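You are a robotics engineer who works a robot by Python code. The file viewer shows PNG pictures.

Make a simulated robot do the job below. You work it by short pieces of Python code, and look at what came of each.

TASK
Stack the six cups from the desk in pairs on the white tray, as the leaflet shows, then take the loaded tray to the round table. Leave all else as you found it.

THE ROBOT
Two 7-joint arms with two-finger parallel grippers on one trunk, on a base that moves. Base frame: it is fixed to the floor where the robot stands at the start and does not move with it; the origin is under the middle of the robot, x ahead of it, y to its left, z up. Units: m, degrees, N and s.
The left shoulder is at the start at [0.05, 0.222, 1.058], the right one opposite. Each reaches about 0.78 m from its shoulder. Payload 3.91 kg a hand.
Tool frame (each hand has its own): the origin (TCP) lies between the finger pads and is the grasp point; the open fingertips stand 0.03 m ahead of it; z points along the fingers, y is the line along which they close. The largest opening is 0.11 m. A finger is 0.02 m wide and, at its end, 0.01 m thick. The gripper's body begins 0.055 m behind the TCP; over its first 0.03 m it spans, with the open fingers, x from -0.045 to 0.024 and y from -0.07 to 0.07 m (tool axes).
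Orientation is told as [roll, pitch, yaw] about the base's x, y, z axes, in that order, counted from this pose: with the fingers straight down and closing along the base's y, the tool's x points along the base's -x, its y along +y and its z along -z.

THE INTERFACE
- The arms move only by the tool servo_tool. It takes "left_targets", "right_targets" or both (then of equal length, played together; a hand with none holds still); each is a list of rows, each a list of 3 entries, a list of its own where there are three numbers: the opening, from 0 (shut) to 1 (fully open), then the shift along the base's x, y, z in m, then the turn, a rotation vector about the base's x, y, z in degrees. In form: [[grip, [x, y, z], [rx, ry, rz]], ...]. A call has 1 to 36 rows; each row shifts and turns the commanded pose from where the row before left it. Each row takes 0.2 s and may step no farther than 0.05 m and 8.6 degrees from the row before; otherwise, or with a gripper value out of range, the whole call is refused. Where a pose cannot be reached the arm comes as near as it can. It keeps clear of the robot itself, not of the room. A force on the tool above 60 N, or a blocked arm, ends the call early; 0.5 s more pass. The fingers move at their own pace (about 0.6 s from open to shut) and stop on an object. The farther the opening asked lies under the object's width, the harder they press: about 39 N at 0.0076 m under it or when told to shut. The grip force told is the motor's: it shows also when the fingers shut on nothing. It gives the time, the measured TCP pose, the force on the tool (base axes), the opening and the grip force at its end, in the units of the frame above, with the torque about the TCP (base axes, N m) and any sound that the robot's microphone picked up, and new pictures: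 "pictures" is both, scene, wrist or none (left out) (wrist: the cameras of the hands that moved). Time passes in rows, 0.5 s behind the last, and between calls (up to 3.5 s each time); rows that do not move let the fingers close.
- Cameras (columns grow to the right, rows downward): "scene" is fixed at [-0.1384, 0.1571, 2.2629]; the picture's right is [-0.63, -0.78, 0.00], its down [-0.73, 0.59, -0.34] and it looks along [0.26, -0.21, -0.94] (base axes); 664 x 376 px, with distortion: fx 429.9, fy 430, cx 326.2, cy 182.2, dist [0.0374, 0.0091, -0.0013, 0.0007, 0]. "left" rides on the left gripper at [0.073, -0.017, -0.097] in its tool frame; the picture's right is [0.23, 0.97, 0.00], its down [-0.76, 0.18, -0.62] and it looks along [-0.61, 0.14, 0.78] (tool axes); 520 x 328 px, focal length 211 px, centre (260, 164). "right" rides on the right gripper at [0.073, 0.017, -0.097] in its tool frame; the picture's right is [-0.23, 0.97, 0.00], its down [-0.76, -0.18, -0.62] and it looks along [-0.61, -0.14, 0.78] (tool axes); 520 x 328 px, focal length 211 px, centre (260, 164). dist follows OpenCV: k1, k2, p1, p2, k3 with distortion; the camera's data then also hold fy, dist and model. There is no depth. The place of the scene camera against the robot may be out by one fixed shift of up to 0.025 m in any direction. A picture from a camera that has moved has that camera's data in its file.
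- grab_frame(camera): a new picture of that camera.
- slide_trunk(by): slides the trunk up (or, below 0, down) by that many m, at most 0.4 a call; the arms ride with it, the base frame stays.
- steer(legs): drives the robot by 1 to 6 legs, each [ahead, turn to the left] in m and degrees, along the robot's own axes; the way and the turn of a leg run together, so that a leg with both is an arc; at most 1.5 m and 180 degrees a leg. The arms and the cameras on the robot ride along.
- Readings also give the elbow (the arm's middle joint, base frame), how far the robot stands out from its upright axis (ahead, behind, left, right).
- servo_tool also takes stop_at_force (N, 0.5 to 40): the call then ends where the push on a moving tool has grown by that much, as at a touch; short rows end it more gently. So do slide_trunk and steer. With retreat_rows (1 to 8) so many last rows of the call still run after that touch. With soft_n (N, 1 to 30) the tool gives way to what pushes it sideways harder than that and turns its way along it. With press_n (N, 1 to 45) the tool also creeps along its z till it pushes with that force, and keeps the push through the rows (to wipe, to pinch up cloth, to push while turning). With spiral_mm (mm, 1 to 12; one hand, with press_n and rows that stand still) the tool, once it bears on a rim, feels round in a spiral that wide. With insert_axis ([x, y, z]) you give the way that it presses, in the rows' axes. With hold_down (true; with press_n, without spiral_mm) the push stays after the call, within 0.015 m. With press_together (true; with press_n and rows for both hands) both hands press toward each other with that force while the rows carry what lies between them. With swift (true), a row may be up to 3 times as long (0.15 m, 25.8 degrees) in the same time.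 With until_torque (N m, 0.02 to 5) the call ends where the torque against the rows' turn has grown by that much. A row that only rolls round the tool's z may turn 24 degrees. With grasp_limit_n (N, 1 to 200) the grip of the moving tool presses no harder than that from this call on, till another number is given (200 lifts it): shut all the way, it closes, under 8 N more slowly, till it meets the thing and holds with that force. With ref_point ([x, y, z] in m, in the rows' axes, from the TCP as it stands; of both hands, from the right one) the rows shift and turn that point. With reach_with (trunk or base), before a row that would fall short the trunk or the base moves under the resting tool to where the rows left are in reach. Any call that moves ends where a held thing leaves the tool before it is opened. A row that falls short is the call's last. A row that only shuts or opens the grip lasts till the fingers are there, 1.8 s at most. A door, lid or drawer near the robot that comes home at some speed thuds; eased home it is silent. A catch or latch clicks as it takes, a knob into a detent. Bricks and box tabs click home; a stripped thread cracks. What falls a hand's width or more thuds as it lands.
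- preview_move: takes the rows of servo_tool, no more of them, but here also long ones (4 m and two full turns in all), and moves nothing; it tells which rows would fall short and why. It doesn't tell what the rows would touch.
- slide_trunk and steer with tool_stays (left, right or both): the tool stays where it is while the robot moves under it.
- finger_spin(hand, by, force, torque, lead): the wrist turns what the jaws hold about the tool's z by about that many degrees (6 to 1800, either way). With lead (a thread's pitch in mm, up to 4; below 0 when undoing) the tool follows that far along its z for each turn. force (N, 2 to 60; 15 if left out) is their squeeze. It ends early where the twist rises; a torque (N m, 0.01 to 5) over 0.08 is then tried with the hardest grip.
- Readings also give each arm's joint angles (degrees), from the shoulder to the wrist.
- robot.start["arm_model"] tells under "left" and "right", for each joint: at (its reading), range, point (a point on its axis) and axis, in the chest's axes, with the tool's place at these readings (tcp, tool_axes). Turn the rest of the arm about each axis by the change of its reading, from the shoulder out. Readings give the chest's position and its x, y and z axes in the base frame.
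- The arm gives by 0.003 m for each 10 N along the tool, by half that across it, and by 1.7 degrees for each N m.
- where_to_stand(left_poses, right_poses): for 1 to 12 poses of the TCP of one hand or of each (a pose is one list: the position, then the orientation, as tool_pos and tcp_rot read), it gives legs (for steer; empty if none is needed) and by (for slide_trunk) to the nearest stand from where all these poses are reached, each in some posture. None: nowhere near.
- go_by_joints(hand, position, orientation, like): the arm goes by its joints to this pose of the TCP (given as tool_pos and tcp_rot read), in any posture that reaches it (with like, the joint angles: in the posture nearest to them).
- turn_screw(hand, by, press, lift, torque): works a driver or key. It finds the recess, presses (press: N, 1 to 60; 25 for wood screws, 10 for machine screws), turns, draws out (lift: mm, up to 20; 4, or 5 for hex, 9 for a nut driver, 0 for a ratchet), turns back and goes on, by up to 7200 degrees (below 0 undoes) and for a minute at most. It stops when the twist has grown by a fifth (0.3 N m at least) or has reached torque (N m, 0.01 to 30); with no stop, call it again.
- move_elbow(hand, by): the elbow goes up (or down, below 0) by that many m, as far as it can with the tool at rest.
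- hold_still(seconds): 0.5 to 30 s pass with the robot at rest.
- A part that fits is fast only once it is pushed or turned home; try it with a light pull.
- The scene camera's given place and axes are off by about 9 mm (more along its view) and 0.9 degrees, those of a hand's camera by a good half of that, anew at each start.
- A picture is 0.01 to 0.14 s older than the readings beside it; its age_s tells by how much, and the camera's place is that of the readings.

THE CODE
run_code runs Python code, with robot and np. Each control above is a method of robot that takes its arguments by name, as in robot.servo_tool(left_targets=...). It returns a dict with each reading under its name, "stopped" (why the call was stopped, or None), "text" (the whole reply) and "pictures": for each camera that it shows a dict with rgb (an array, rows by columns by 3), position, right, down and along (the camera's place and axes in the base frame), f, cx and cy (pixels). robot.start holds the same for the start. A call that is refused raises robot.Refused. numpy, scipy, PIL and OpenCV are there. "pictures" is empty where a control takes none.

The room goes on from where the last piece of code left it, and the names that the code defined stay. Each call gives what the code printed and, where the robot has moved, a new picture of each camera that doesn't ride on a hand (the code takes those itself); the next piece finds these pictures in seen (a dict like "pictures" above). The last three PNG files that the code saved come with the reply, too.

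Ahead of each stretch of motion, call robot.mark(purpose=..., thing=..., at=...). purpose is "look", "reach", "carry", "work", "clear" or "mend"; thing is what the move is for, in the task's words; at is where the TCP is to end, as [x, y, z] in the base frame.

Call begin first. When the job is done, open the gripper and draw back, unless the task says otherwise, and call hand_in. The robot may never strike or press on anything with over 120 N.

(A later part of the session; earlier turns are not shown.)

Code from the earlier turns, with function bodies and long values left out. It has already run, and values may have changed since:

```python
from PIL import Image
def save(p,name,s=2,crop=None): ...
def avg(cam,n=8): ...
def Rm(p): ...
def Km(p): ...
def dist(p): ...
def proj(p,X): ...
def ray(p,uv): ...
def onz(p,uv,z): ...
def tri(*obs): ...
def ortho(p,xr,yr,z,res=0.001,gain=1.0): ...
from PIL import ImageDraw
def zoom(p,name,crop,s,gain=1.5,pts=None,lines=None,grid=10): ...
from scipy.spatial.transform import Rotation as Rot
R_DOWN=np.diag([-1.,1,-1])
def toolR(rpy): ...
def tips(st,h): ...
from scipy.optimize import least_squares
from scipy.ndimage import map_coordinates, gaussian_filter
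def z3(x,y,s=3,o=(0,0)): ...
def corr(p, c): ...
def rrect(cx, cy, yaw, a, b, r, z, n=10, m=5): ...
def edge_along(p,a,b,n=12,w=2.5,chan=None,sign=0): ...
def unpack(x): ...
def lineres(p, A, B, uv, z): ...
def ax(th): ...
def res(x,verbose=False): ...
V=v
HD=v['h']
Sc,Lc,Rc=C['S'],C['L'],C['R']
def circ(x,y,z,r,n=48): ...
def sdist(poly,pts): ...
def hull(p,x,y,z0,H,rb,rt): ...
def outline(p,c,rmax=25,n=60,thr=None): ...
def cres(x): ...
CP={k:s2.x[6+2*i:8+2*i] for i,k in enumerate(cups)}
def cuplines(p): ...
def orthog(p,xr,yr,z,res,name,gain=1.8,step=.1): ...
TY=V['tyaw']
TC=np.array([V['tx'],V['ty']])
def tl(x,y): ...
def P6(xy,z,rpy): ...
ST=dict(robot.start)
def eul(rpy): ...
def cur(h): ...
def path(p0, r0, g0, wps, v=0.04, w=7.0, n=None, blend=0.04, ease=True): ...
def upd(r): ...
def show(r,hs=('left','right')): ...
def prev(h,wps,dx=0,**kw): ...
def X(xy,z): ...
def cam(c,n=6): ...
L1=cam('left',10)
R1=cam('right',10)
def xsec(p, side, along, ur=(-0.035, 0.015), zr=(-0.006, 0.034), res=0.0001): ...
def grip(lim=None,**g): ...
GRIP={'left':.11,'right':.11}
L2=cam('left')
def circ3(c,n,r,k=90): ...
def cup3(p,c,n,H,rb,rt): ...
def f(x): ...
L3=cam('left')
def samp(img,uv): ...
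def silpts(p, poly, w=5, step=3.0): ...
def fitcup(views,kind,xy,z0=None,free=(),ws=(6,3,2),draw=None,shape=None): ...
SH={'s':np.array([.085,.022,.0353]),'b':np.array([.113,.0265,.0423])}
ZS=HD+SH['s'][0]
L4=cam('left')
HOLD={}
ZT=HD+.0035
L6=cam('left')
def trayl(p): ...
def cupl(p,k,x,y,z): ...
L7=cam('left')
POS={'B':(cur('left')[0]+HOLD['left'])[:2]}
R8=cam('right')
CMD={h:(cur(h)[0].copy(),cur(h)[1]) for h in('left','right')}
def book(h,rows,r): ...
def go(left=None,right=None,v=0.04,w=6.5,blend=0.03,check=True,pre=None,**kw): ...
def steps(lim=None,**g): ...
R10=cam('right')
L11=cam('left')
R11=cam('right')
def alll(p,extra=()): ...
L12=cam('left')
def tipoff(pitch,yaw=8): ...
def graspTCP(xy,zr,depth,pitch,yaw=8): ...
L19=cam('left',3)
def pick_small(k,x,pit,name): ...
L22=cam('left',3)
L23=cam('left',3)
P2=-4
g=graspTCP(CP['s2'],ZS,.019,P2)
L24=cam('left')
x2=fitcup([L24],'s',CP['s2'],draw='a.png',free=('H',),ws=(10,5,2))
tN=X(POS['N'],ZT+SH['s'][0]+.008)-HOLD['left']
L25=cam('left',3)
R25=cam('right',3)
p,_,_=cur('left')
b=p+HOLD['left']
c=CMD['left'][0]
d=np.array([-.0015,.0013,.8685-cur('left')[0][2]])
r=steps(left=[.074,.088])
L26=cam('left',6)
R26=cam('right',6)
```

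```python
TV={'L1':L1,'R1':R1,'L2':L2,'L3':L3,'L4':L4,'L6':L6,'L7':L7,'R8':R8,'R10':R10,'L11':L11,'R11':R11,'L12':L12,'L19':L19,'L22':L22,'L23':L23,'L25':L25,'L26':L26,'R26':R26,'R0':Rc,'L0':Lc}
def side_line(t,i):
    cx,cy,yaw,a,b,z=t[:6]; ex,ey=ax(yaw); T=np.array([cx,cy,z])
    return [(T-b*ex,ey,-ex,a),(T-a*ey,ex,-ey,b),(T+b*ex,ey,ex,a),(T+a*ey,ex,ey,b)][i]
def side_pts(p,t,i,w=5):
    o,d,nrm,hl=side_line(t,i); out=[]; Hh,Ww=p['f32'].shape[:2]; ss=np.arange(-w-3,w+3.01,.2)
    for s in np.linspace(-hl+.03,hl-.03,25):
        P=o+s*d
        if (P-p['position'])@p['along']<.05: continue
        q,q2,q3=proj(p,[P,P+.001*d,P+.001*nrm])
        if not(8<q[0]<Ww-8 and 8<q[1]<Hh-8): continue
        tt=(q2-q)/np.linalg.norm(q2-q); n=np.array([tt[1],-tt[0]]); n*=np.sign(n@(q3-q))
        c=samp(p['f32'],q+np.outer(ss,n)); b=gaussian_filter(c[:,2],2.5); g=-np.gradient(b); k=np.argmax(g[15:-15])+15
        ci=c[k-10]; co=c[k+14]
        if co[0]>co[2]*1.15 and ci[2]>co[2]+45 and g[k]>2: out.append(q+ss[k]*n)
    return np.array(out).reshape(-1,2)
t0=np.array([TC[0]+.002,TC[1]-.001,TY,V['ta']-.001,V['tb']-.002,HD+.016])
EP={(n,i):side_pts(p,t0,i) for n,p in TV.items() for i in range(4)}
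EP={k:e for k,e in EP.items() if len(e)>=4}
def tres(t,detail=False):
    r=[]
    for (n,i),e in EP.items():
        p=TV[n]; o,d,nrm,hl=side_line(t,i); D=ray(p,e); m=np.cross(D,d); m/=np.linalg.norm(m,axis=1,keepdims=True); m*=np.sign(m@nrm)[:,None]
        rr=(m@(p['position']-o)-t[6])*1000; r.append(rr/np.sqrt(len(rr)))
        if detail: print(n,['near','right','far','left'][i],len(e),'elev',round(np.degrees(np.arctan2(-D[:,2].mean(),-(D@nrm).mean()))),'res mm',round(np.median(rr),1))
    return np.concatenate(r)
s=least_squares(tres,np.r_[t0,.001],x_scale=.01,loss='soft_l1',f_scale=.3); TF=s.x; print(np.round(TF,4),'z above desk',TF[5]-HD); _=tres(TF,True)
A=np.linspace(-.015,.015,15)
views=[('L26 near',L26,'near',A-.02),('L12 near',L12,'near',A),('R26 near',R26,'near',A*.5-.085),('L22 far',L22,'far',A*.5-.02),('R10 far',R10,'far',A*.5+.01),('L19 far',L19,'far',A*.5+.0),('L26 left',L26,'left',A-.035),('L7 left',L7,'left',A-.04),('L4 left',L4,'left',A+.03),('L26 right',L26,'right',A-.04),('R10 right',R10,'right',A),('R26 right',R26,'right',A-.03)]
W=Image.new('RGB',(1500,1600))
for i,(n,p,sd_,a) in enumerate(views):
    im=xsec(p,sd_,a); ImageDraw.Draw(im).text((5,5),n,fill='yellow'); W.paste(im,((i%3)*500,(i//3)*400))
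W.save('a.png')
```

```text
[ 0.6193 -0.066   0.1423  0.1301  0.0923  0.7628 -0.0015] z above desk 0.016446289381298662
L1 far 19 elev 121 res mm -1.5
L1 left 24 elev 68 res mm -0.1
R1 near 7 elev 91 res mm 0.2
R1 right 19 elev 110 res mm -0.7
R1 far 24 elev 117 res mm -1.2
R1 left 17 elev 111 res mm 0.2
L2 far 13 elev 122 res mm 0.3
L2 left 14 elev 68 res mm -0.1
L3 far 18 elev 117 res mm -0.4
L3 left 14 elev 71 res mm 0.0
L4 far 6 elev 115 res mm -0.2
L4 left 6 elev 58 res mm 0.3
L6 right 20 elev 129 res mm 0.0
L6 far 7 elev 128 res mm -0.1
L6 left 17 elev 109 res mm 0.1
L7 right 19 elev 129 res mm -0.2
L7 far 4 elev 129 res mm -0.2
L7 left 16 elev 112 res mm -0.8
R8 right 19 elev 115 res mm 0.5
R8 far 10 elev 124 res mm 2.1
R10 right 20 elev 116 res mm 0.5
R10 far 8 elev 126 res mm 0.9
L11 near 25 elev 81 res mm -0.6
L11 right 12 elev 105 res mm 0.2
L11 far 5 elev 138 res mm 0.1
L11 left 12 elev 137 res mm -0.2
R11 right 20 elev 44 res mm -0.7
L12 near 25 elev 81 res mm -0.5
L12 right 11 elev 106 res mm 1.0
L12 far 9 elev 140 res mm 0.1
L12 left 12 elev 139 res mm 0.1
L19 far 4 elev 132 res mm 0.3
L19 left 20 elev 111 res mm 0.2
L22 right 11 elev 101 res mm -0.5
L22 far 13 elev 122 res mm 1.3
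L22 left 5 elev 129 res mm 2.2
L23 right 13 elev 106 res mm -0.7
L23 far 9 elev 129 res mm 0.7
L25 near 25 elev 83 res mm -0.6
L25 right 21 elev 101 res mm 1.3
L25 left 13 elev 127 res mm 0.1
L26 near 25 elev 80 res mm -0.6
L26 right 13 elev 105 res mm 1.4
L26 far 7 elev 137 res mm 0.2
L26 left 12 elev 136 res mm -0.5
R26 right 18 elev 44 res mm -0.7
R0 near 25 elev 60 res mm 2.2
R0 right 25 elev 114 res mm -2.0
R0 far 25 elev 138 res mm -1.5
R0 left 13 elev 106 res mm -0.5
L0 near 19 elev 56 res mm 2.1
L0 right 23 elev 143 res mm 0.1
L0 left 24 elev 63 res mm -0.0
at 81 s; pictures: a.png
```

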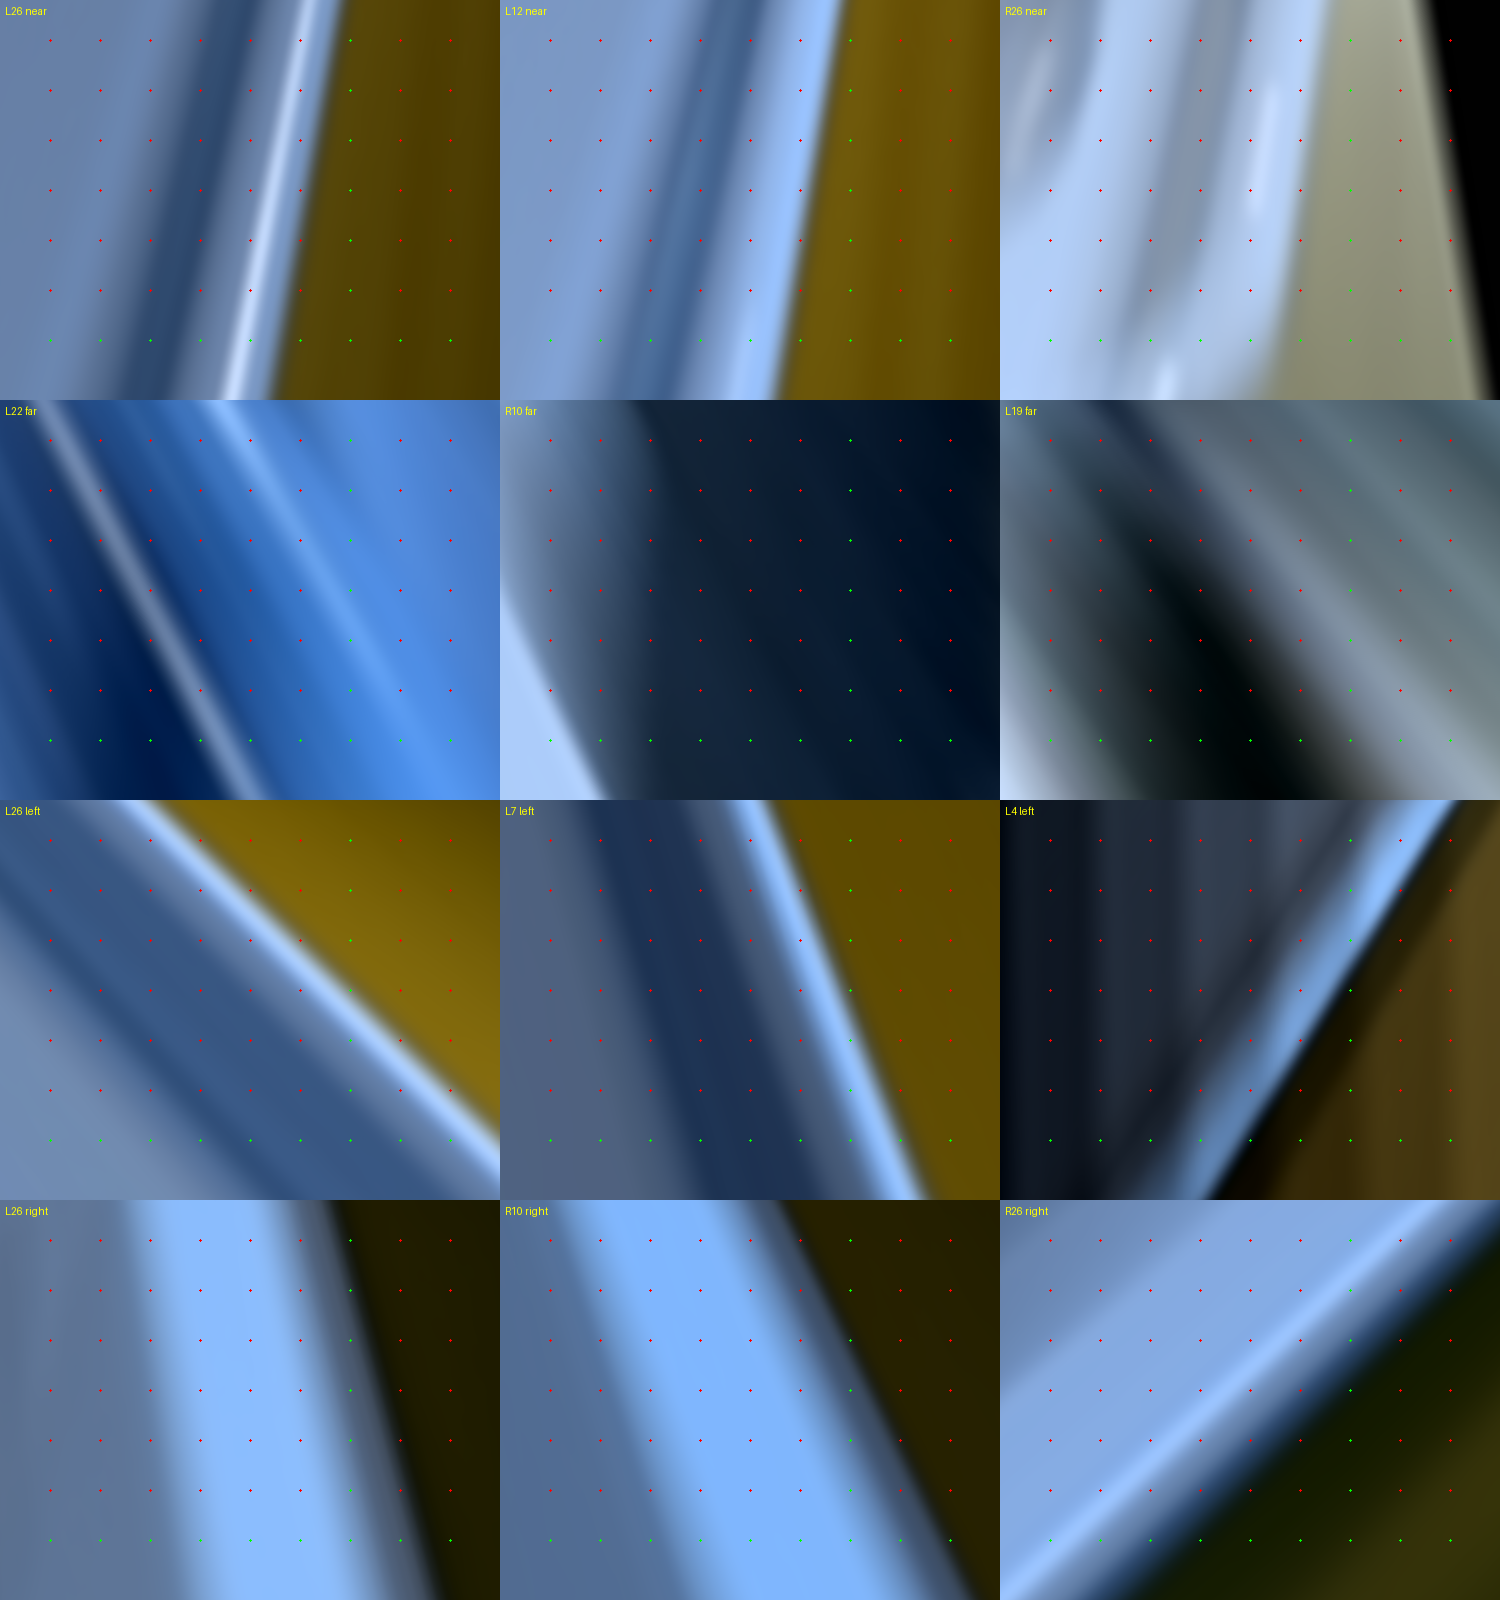

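```python
TC=TF[:2].copy(); TY=TF[2]; V['ta']=.1286; V['tb']=.091; YAW=np.degrees(TY)
BETA=np.radians(56); aa=np.array([-np.cos(BETA),-np.sin(BETA)]); nn=np.array([-np.sin(BETA),np.cos(BETA)])
E_=np.array([0,.015]); W_=np.array([-.0105,.0165]); nmid=(nn@E_+nn@W_)/2; print('width',nn@W_-nn@E_)
OPEN=.019
s_tip=(.0005-(nmid-OPEN/2-.01)*nn[1])/aa[1]; tipc=s_tip*aa+nmid*nn; print('tip centre',tipc,'overlap',s_tip-aa@E_,s_tip-aa@np.array([-.0095,.0175]))
def trayTCP(sg,back=0,dn=0):
    q=tipc-(.03+back)*aa+dn*nn
    return X(tl(0,sg*(V['ta']+q[0])),HD+q[1])
RO=90-np.degrees(BETA)
oL=(-RO,0,YAW); oR=(RO,0,YAW)
wl=[(CMD['left'][0]+[0,0,.085],None,.088),(X(tl(0,.13),.955),(-22,0,YAW),.04),(trayTCP(1,.07),oL,OPEN),(trayTCP(1,.022),None,None)]
wr=[(trayTCP(-1,.07),oR,OPEN),(trayTCP(-1,.022),None,None)]
def pv(left=None,right=None,v=.05,w=10):
    W={h:wp for h,wp in(('left',left),('right',right)) if wp is not None}
    n=max(len(path(*CMD[h],GRIP[h],W[h],v=v,w=w)) for h in W)
    return robot.preview_move(**{h+'_targets':path(*CMD[h],GRIP[h],W[h],v=v,w=w,n=n) for h in W})['text']
up=np.array([0,0,.14])
print(pv(wl+[(trayTCP(1),None,None),(trayTCP(1)+up,None,None),(trayTCP(1)+up+[.12,0,0],None,None),(trayTCP(1)+[.12,0,0.02],None,None)],wr+[(trayTCP(-1),None,None),(trayTCP(-1)+up,None,None),(trayTCP(-1)+up+[.12,0,0],None,None),(trayTCP(-1)+[.12,0,0.02],None,None)],v=.06))
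print(trayTCP(1),trayTCP(-1))
S26=cam('scene',10)
zoom(S26,'a.png',(380,150,650,376),5,2.0)
orthog(S26,(-1.1,0.6),(-1.4,0.5),0,.0016,'b.png')
```

```text
width 0.009543683867034062
tip centre [-0.00818124  0.01140426] overlap 0.00755589220006238 0.004316153548477891
every row is in reach
[0.59982782 0.06979915 0.78260422] [ 0.6387291  -0.20181836  0.78260422]
at 81 s; pictures: scene, a.png, b.png
```

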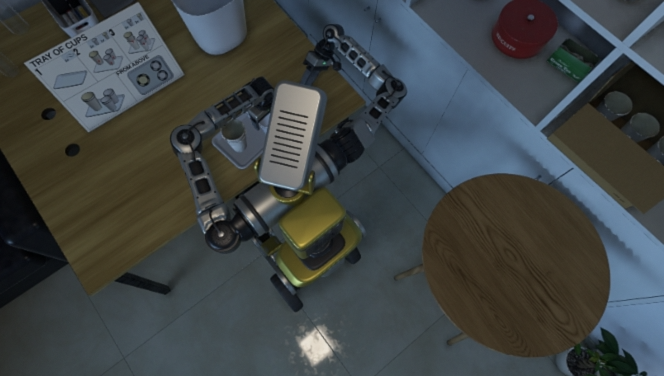

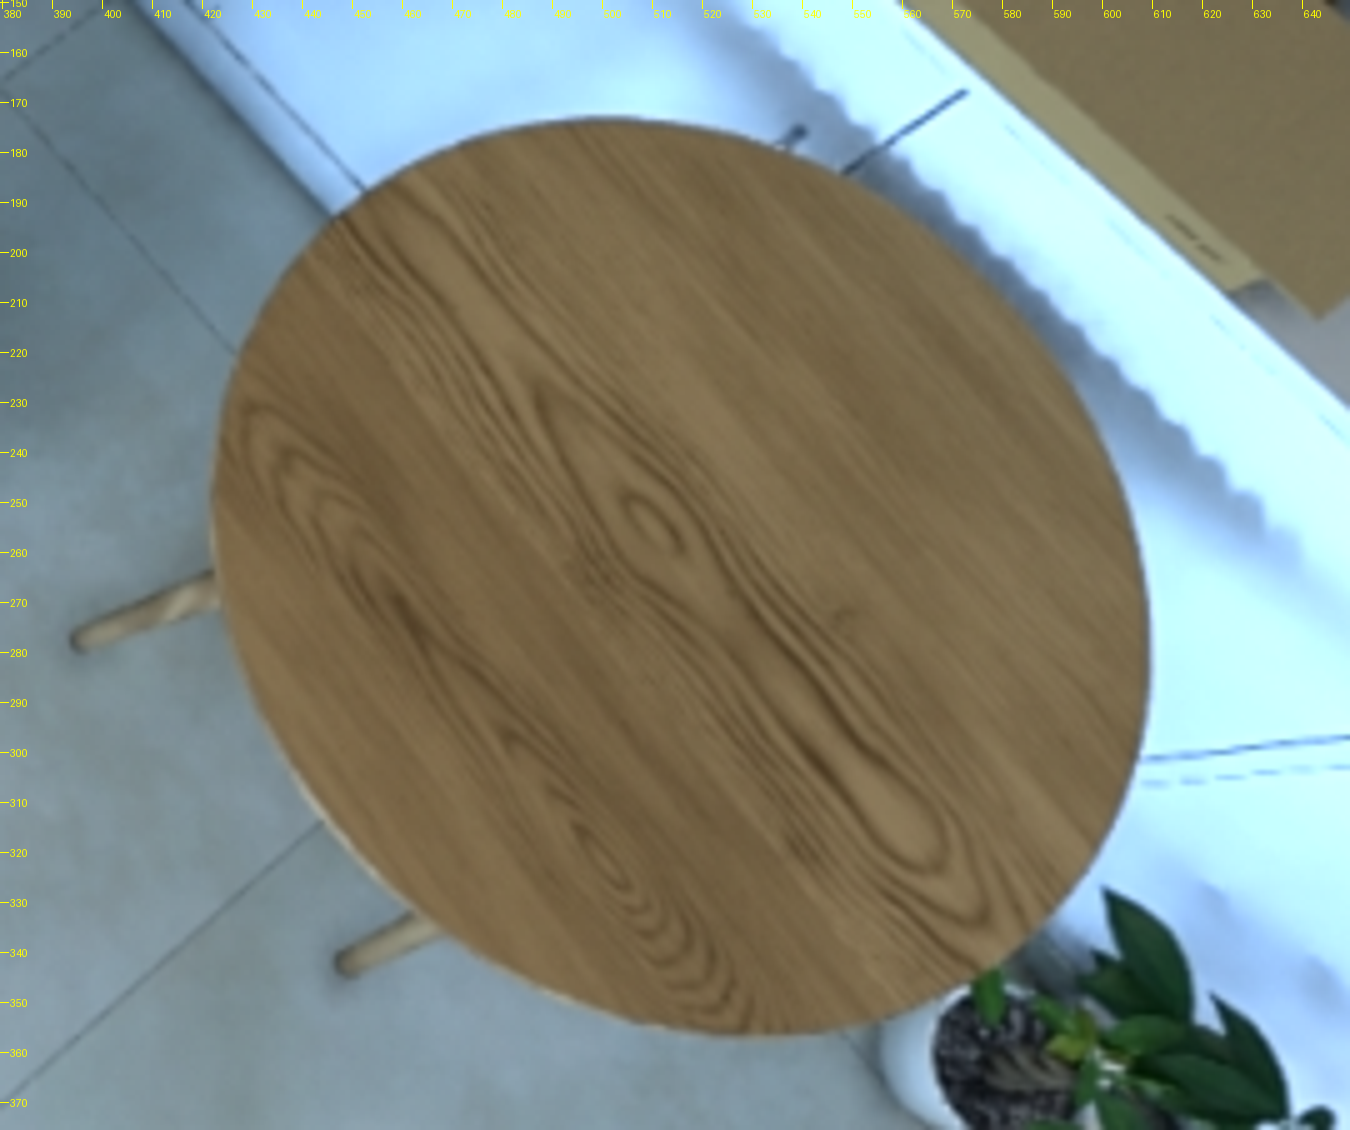

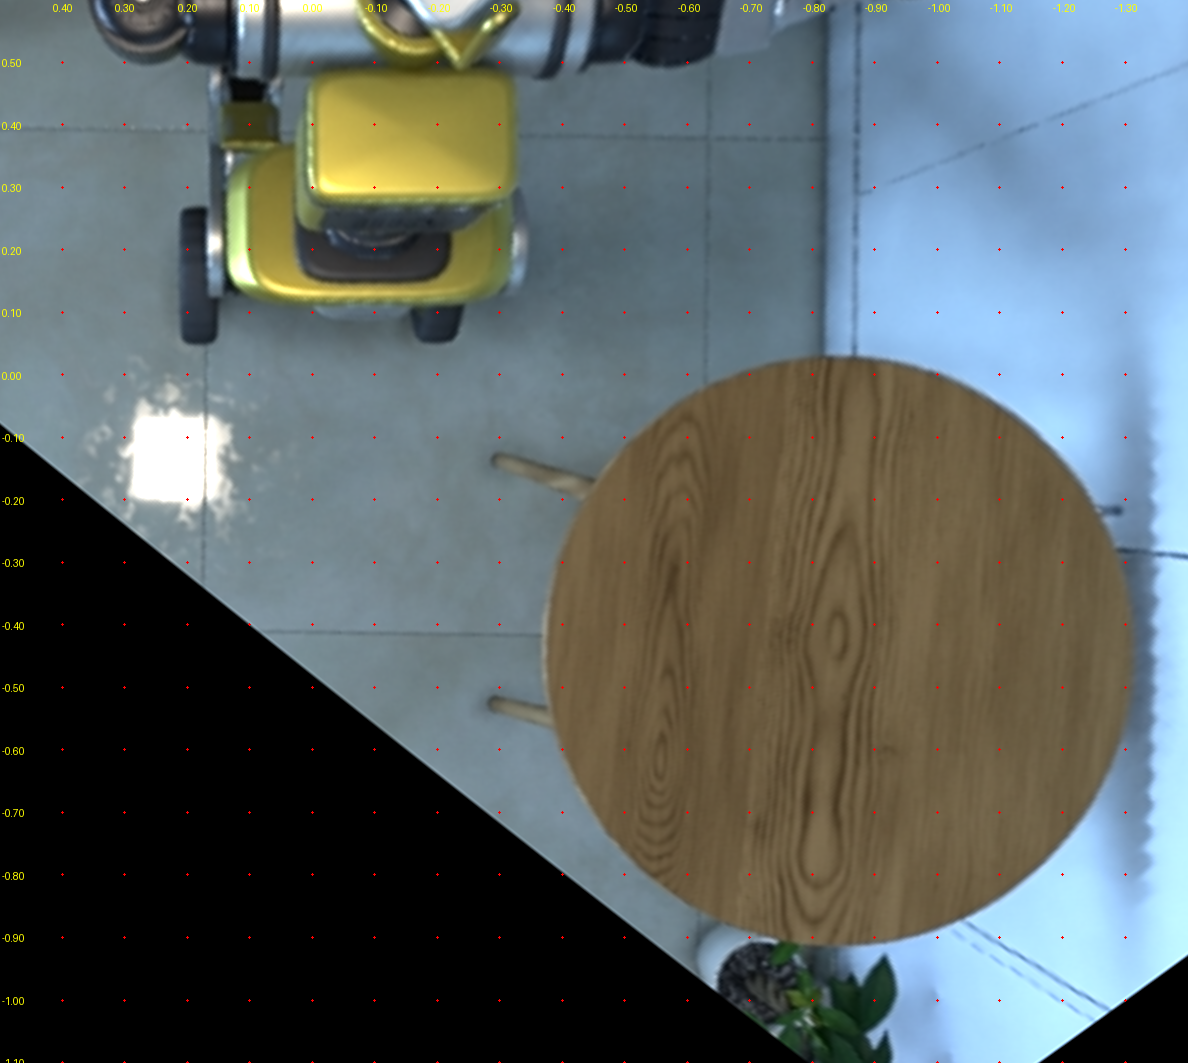

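```python
robot.mark(purpose='reach',thing='the white tray, by both short edges',at=trayTCP(1).tolist())
r=go(left=wl,right=wr,v=.036,blend=.025,grasp_limit_n=20)
L27=cam('left',6); R27=cam('right',6)
def edge_lines(p,sg):
    l=[]
    for u,z in((0,.016),(-.0095,.0175),(-.02,.004)):
        l.append(proj(p,[X(tl(x,sg*(V['ta']+u)),HD+z) for x in np.linspace(-.06,.06,5)]))
    return l
zoom(L27,'a.png',(140,20,380,220),5,1.5,lines=edge_lines(L27,1),pts=proj(L27,tips(ST,'left')),grid=20)
zoom(R27,'b.png',(140,20,380,220),5,1.5,lines=edge_lines(R27,-1),pts=proj(R27,tips(ST,'right')),grid=20)
print(trayTCP(1,.022),trayTCP(-1,.022))
```

```text
rows 15
t 84.6 stopped: None
left [0.5965, 0.0823, 0.802] [-34.5, 0.2, 8.1] F [0.7, 0.4, -0.4] gap 0.0184 gf 0.0 elb [0.4498, 0.4422, 1.0013] q [74.0, 50.7, -91.4, 116.3, 86.3, -49.4, 69.6]
right [0.6407, -0.2153, 0.7977] [34.2, 0.1, 8.2] F [-0.6, 0.4, -0.1] gap 0.0192 gf 0.1 elb [0.3963, -0.4431, 0.9176] q [39.4, 50.7, -38.6, 95.7, -87.1, 87.0, -157.4]
  > left joints allow a turn about the tool's z of: [240.0, -100.0]
  > right joints allow a turn about the tool's z of: [330.0, -10.0]
[0.59808368 0.08197713 0.80084305] [ 0.64047324 -0.21399633  0.80084305]
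at 85 s; pictures: scene, a.png, b.png
```

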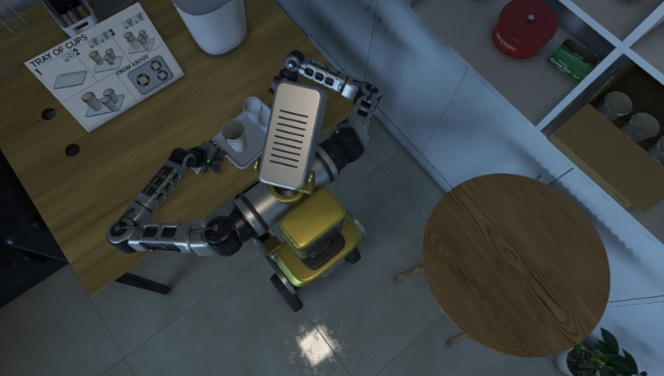

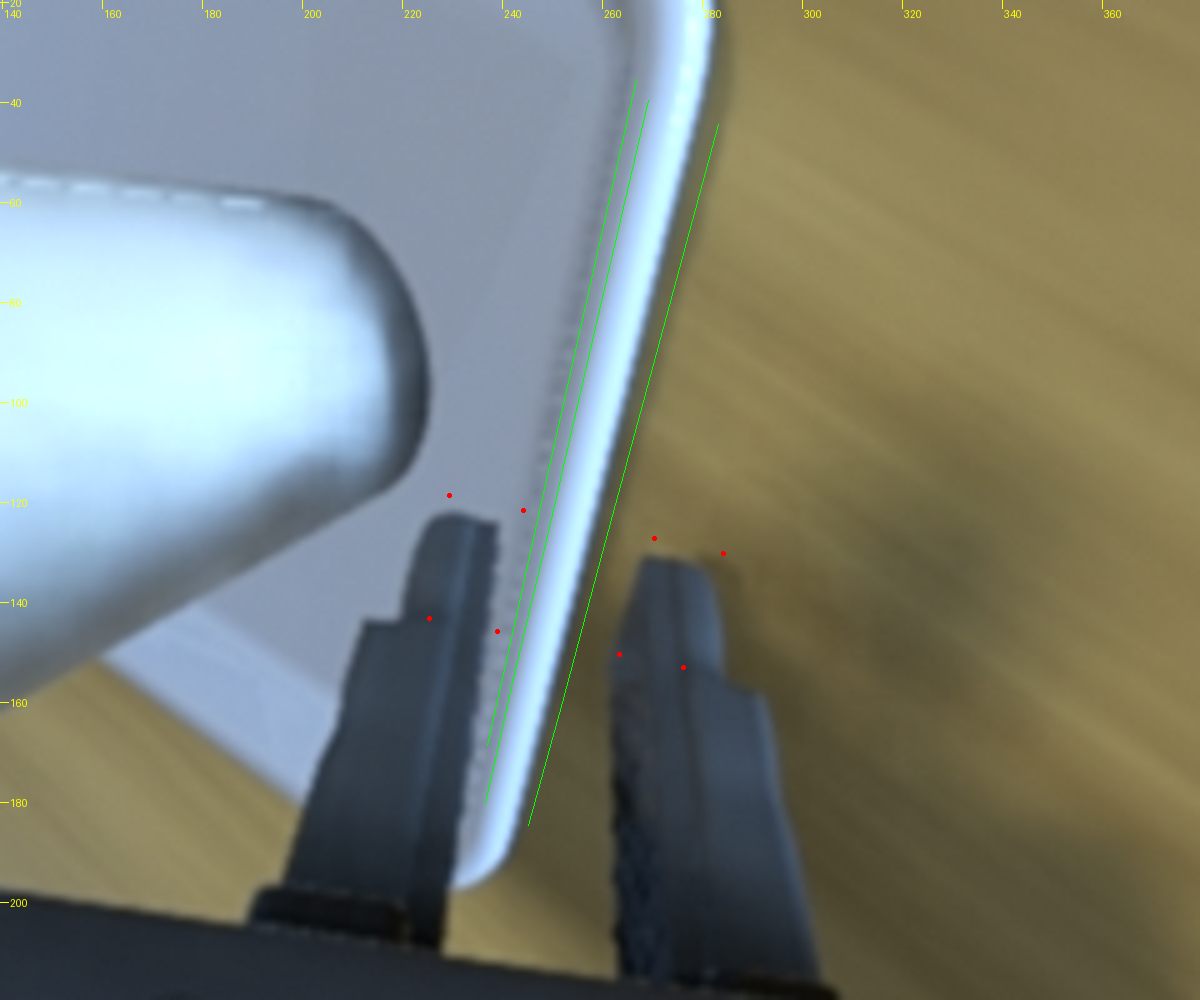

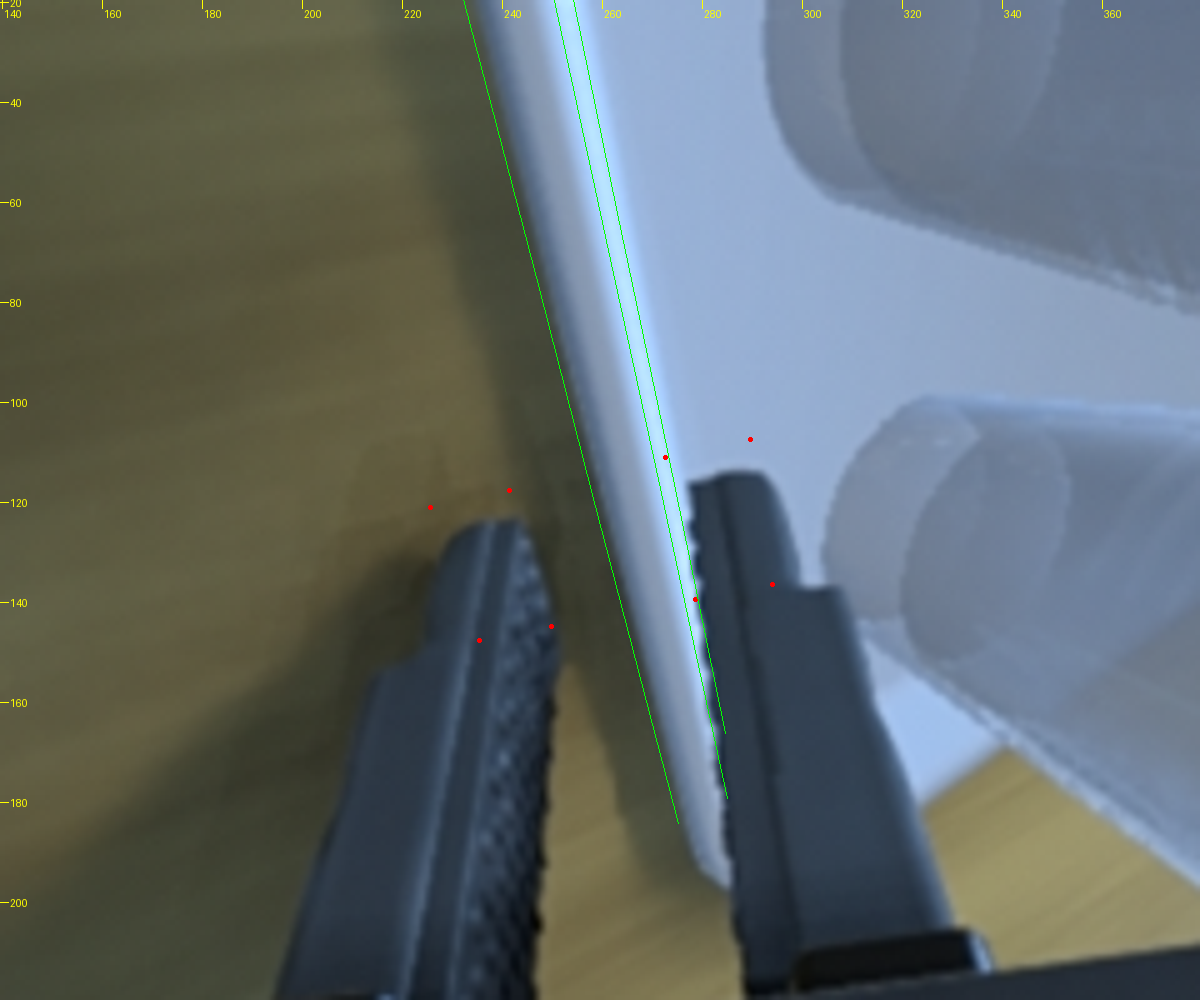

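```python
def toolcam(h,p):
    C0={'left':Lc,'right':Rc}[h]; T=np.array(robot.start[h+'_tool_pos']); R=toolR(robot.start[h+'_tcp_rot'])
    q=dict(p); q['position']=R.T@(C0['position']-T)
    for k in('right','down','along'): q[k]=R.T@C0[k]
    return q
def camTCP(h,p):
    q=toolcam(h,p); R=Rm(p).T@Rm(q); return p['position']-R@q['position'],R
def lip_in_tool(h,p,a,b,zs):
    e=edge_along(p,a,b,10,w=3,chan=[0,0,1.]); q=toolcam(h,p); D=ray(q,e); out=[]
    for z in zs:
        P=q['position']+D*((z-q['position'][2])/D[:,2])[:,None]; c=np.polyfit(P[:,0],P[:,1],1); out.append((z,round(c[1],4),round(np.degrees(c[0]),1)))
    return out,e
def tiptool(g): return np.array([[x,s*y,.03] for s in(-1,1) for x in(-.0096,.0096) for y in(g/2,g/2+.01)])
o=(140,20)
oL_,eL=lip_in_tool('left',L27,z3(690,150,5,o),z3(530,780,5,o),(.040,.0445,.049))
oR_,eR=lip_in_tool('right',R27,z3(505,100,5,o),z3(672,780,5,o),(.040,.0445,.049))
print('left',oL_,'right',oR_)
for h,p in(('left',L27),('right',R27)):
    T,R=camTCP(h,p); print(h,T,Rot.from_matrix(R@R_DOWN).as_euler('xyz',degrees=True),ST[h+'_tool_pos'],CMD[h][0])
zoom(L27,'a.png',(200,80,320,200),6,1.5,pts=np.vstack([proj(toolcam('left',L27),tiptool(.019)),eL]),grid=20)
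zoom(R27,'b.png',(200,80,320,200),6,1.5,pts=np.vstack([proj(toolcam('right',R27),tiptool(.019)),eR]),grid=20)
```

```text
left [(0.04, np.float64(0.0029), np.float64(-0.0)), (0.0445, np.float64(0.0034), np.float64(-0.0)), (0.049, np.float64(0.0039), np.float64(-0.0))] right [(0.04, np.float64(-0.0013), np.float64(-0.1)), (0.0445, np.float64(-0.0019), np.float64(-0.1)), (0.049, np.float64(-0.0024), np.float64(-0.1))]
left [0.59853756 0.08157835 0.80364019] [-3.43332894e+01  1.75392048e-02  8.29818703e+00] [0.5965, 0.0823, 0.802] [0.59752939 0.08209013 0.80124798]
right [ 0.64330964 -0.21422905  0.79912839] [ 3.40464315e+01 -3.38016410e-02  8.14206891e+00] [0.6407, -0.2153, 0.7977] [ 0.64055261 -0.21445262  0.79974298]
at 85 s; pictures: a.png, b.png
```

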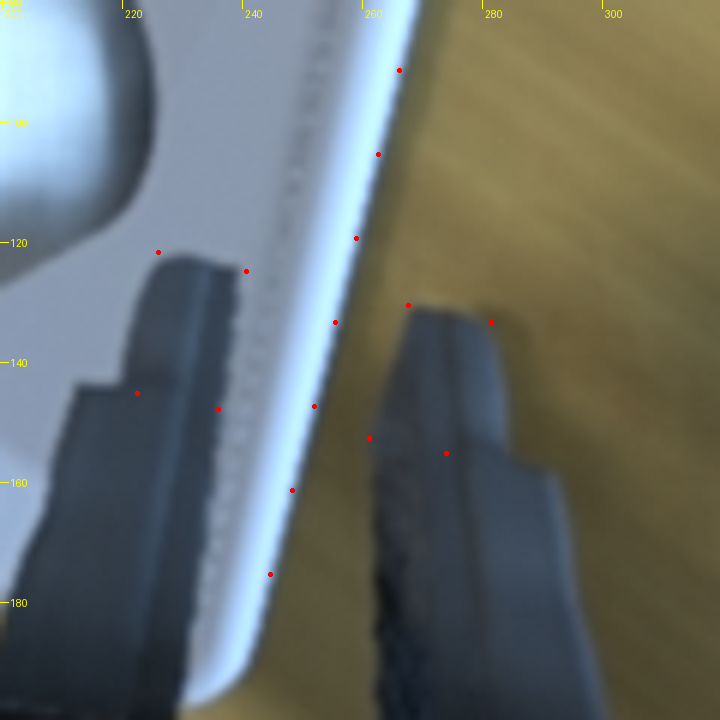

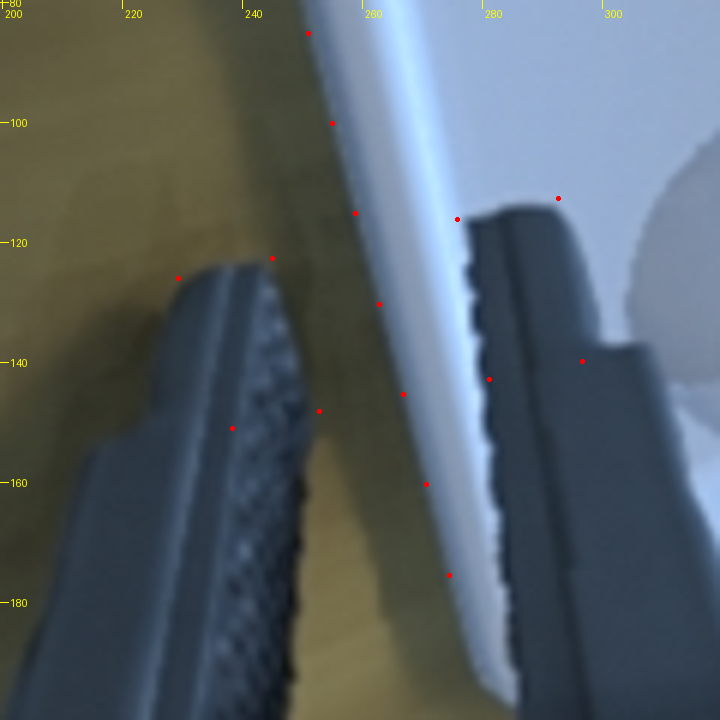

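```python
exT,eyT=ax(TY); ez=np.array([0,0,1.])
def v3(sg,q): return sg*q[0]*eyT+q[1]*ez
AL,AR=v3(1,aa),v3(-1,aa); NL,NR=v3(1,nn),v3(-1,nn)
cL,cR=CMD['left'][0].copy(),CMD['right'][0].copy()
r=go(left=[(cL+.0007*NL+.008*AL,oL,None),(cL+.0007*NL+.027*AL,None,None)],right=[(cR+.0022*NR+.006*AR,oR,None),(cR+.0022*NR+.0235*AR,None,None)],v=.004,blend=.003,stop_at_force=3.5)
L28=cam('left',6); R28=cam('right',6)
zoom(L28,'a.png',(200,80,320,200),7,1.5,grid=10)
zoom(R28,'b.png',(200,80,320,200),7,1.5,grid=10)
print(trayTCP(1),trayTCP(-1))
```

```text
rows 9
t 86.7 stopped: stopped in row 8 (left hand): the force on the tool changed by as much as was asked; the commanded pose now lies on the row's line, as far along as the tool got
left [0.6004, 0.0703, 0.7863] [-34.2, -0.2, 8.1] F [-0.5, 0.1, 0.2] gap 0.0184 gf 0.1 elb [0.46, 0.4291, 0.9931] q [72.4, 47.8, -92.2, 114.5, 82.9, -48.3, 71.4]
right [0.6392, -0.2005, 0.7878] [34.2, 0.1, 8.2] F [0.0, -0.3, 1.0] gap 0.0192 gf 0.1 elb [0.401, -0.4371, 0.9069] q [38.6, 49.2, -39.8, 96.4, -88.8, 85.3, -156.3]
  > left joints allow a turn about the tool's z of: [240.0, -100.0]
  > right joints allow a turn about the tool's z of: [320.0, -10.0]
  > stopped in row 8 (left hand): the force on the tool changed by as much as was asked; the commanded pose now lies on the row's line, as far along as the tool got
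[0.59982782 0.06979915 0.78260422] [ 0.6387291  -0.20181836  0.78260422]
at 87 s; pictures: scene, a.png, b.png
```

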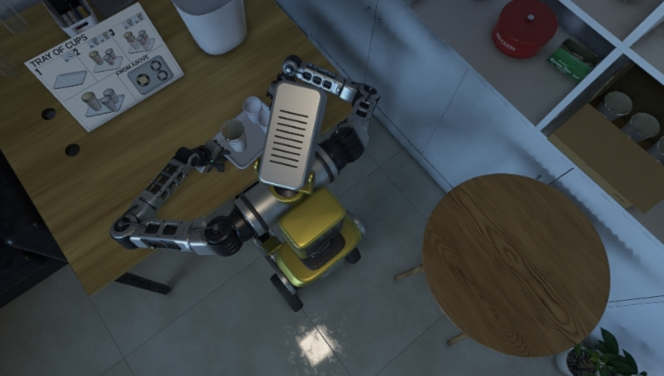

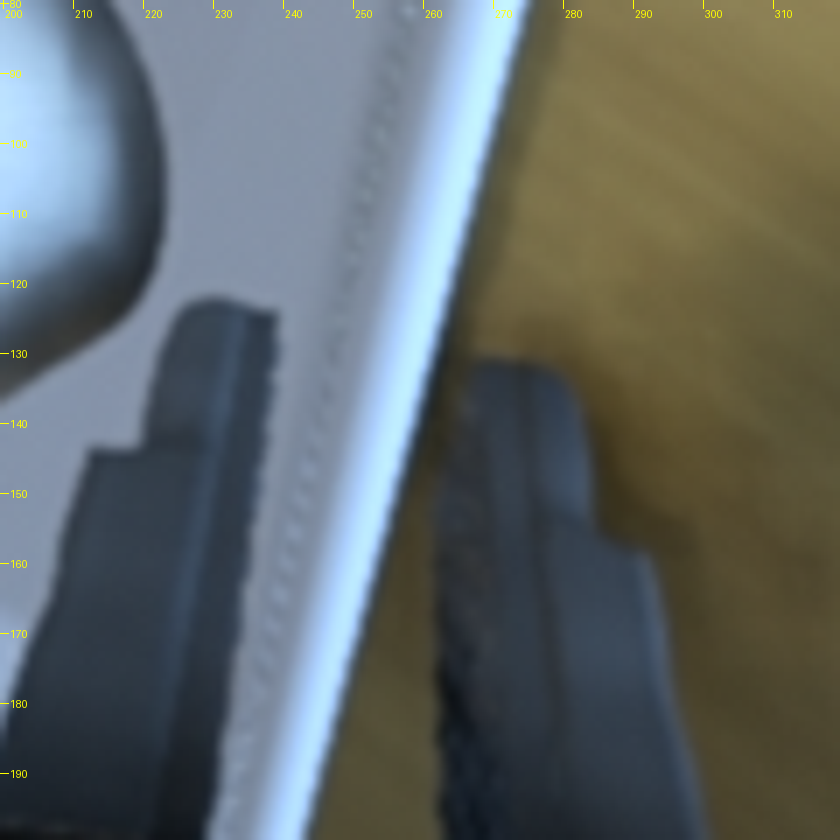

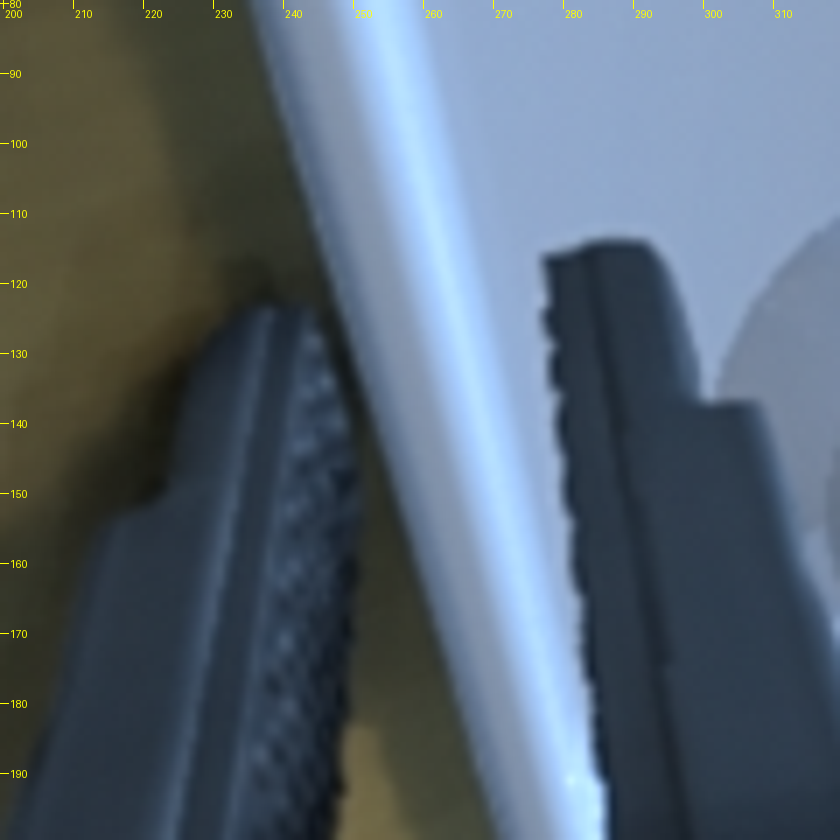

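```python
o=(200,80)
oL_,eL=lip_in_tool('left',L28,z3(515,60,7,o),z3(325,760,7,o),(.018,.022,.026))
oR_,eR=lip_in_tool('right',R28,z3(265,60,7,o),z3(475,760,7,o),(.018,.022,.026))
print('left',oL_,'right',oR_)
for h,p in(('left',L28),('right',R28)):
    T,R=camTCP(h,p); print(h,T,Rot.from_matrix(R@R_DOWN).as_euler('xyz',degrees=True),ST[h+'_tool_pos'],CMD[h][0])
zoom(L28,'a.png',(0,0,520,328),2,1.5,lines=alll(L28),grid=20)
zoom(R28,'b.png',(0,0,520,328),2,1.5,lines=alll(R28),grid=20)
print(r['text'])
```

```text
left [(0.018, np.float64(0.0035), np.float64(-0.2)), (0.022, np.float64(0.004), np.float64(-0.2)), (0.026, np.float64(0.0046), np.float64(-0.2))] right [(0.018, np.float64(-0.0056), np.float64(-0.2)), (0.022, np.float64(-0.0063), np.float64(-0.2)), (0.026, np.float64(-0.0071), np.float64(-0.2))]
left [0.59915296 0.06915195 0.78678184] [-33.84683595  -0.29508623   8.18769841] [0.6004, 0.0703, 0.7863] [0.6004 0.0703 0.7863]
right [ 0.63954082 -0.20114554  0.78706887] [34.08961939  0.03635819  8.08315124] [0.6392, -0.2005, 0.7878] [ 0.6392 -0.2005  0.7878]
time: 86.7
left_tool_pos: [0.6004, 0.0703, 0.7863]
left_tcp_rot: [-34.2, -0.2, 8.1]
left_force: [-0.5, 0.1, 0.2]
left_moment: [-0.01, 0.02, -0.01]
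left_finger_gap: 0.0184
left_grasp_force: 0.1
left_joint angles: [72.4, 47.8, -92.2, 114.5, 82.9, -48.3, 71.4]
left_elbow: [0.46, 0.4291, 0.9931]
right_tool_pos: [0.6392, -0.2005, 0.7878]
right_tcp_rot: [34.2, 0.1, 8.2]
right_force: [0.0, -0.3, 1.0]
right_moment: [-0.01, -0.04, 0.04]
right_finger_gap: 0.0192
right_grasp_force: 0.1
right_joint angles: [38.6, 49.2, -39.8, 96.4, -88.8, 85.3, -156.3]
right_elbow: [0.401, -0.4371, 0.9069]
left joints allow a turn about the tool's z of: [240.0, -100.0]
right joints allow a turn about the tool's z of: [320.0, -10.0]
trunk travel left (down, up): [-0.301, 0.181]
robot x, y, heading: [0.2098, 0.0034, 0.2]
stands out: [0.494, 0.293, 0.489, 0.513]
chest position: [0.2082, 0.0002, 1.0589]
chest axes: [[1.0, 0.0055, 0.0], [-0.0055, 1.0, 0.0], [0.0, 0.0, 1.0]]
stopped in row 8 (left hand): the force on the tool changed by as much as was asked; the commanded pose now lies on the row's line, as far along as the tool got
at 87 s; pictures: a.png, b.png
```

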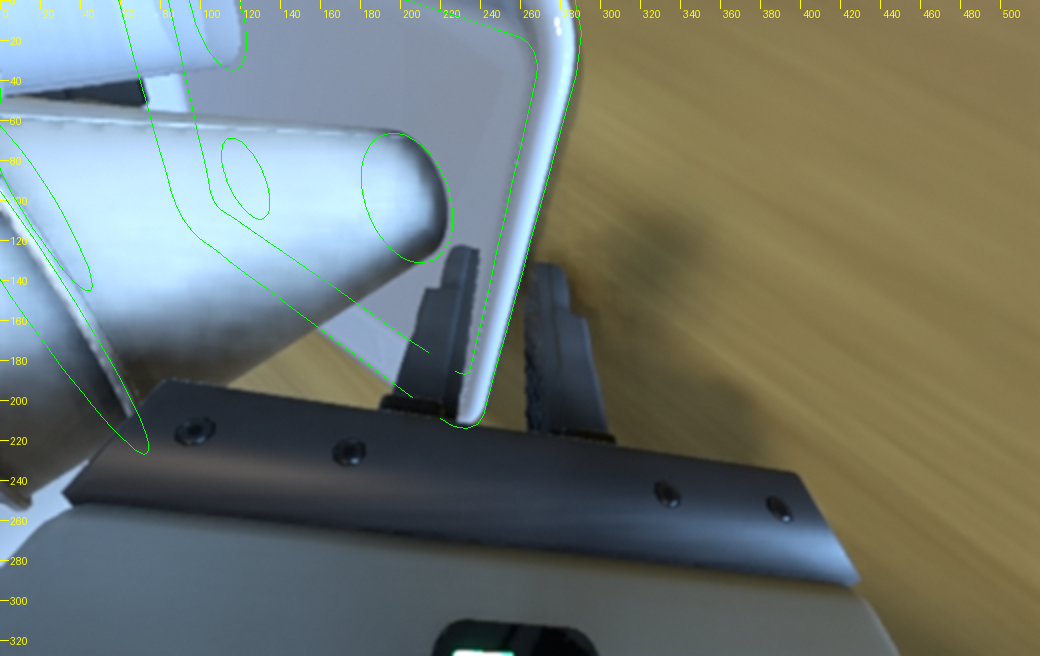

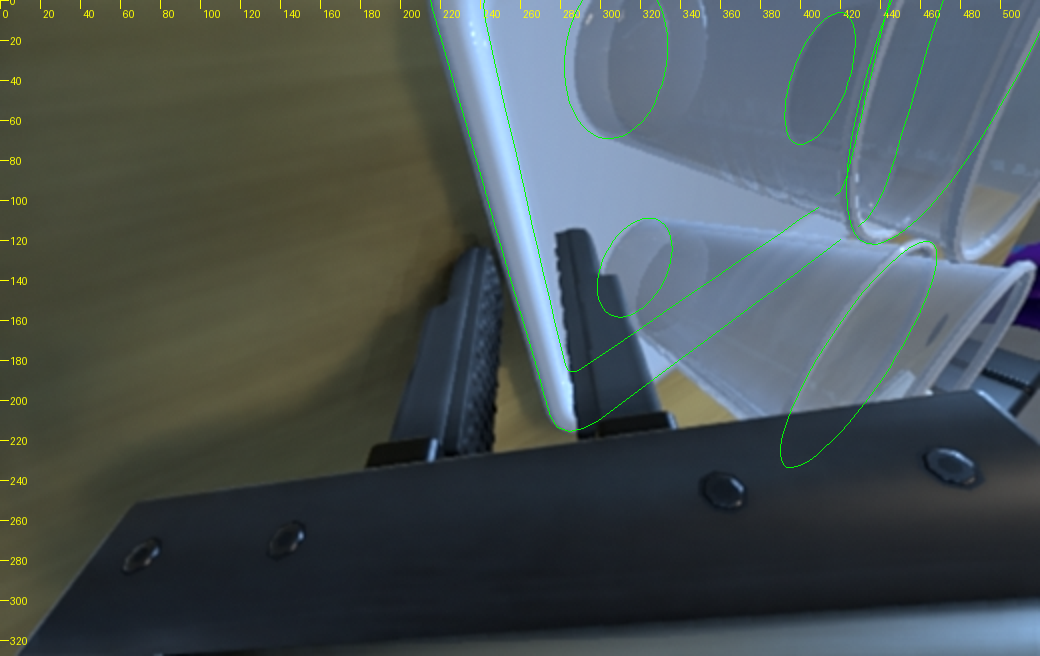

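```python
def rw(g,d): return [float(g/.11),[float(a) for a in d],[0,0,0]]
Z3=np.zeros(3)
rl=[rw(.0125,Z3),rw(.0125,Z3),rw(.0125,.002*AL),rw(0,Z3),rw(0,Z3),rw(0,Z3)]
rr=[rw(.0125,-.0013*NR),rw(.0125,Z3),rw(.0125,.002*AR),rw(0,Z3),rw(0,Z3),rw(0,Z3)]
r=robot.servo_tool(left_targets=rl,right_targets=rr,grasp_limit_n=20); upd(r); book('left',rl,r); book('right',rr,r); GRIP.update(left=0,right=0); print(r['text'])
L29=cam('left',4); R29=cam('right',4)
zoom(L29,'a.png',(120,0,340,220),5,1.5,grid=20)
zoom(R29,'b.png',(180,0,400,220),5,1.5,grid=20)
```

```text
time: 88.1
left_tool_pos: [0.5986, 0.0677, 0.7829]
left_tcp_rot: [-34.2, -0.2, 8.1]
left_force: [0.8, -0.7, 0.8]
left_mean force: [0.63, -0.75, 1.1]
left_moment: [-0.05, 0.04, 0.03]
left_finger_gap: 0.0082
left_grasp_force: 20.7
left_joint angles: [72.0, 47.6, -92.3, 114.3, 82.6, -48.0, 71.6]
left_elbow: [0.4604, 0.4288, 0.9907]
right_tool_pos: [0.639, -0.2015, 0.7848]
right_tcp_rot: [33.8, 0.0, 8.3]
right_force: [0.0, 0.2, 0.2]
right_mean force: [-0.43, 0.05, 0.02]
right_moment: [0.02, -0.03, -0.02]
right_finger_gap: 0.008
right_grasp_force: 29.2
right_joint angles: [38.6, 49.3, -40.0, 96.5, -89.1, 85.2, -156.2]
right_elbow: [0.401, -0.4371, 0.9069]
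left joints allow a turn about the tool's z of: [240.0, -100.0]
right joints allow a turn about the tool's z of: [320.0, -10.0]
trunk travel left (down, up): [-0.301, 0.181]
robot x, y, heading: [0.2099, 0.0034, 0.2]
stands out: [0.493, 0.293, 0.488, 0.513]
chest position: [0.2082, 0.0002, 1.0589]
chest axes: [[1.0, 0.0055, 0.0], [-0.0055, 1.0, 0.0], [0.0, 0.0, 1.0]]
at 88 s; pictures: scene, a.png, b.png
```

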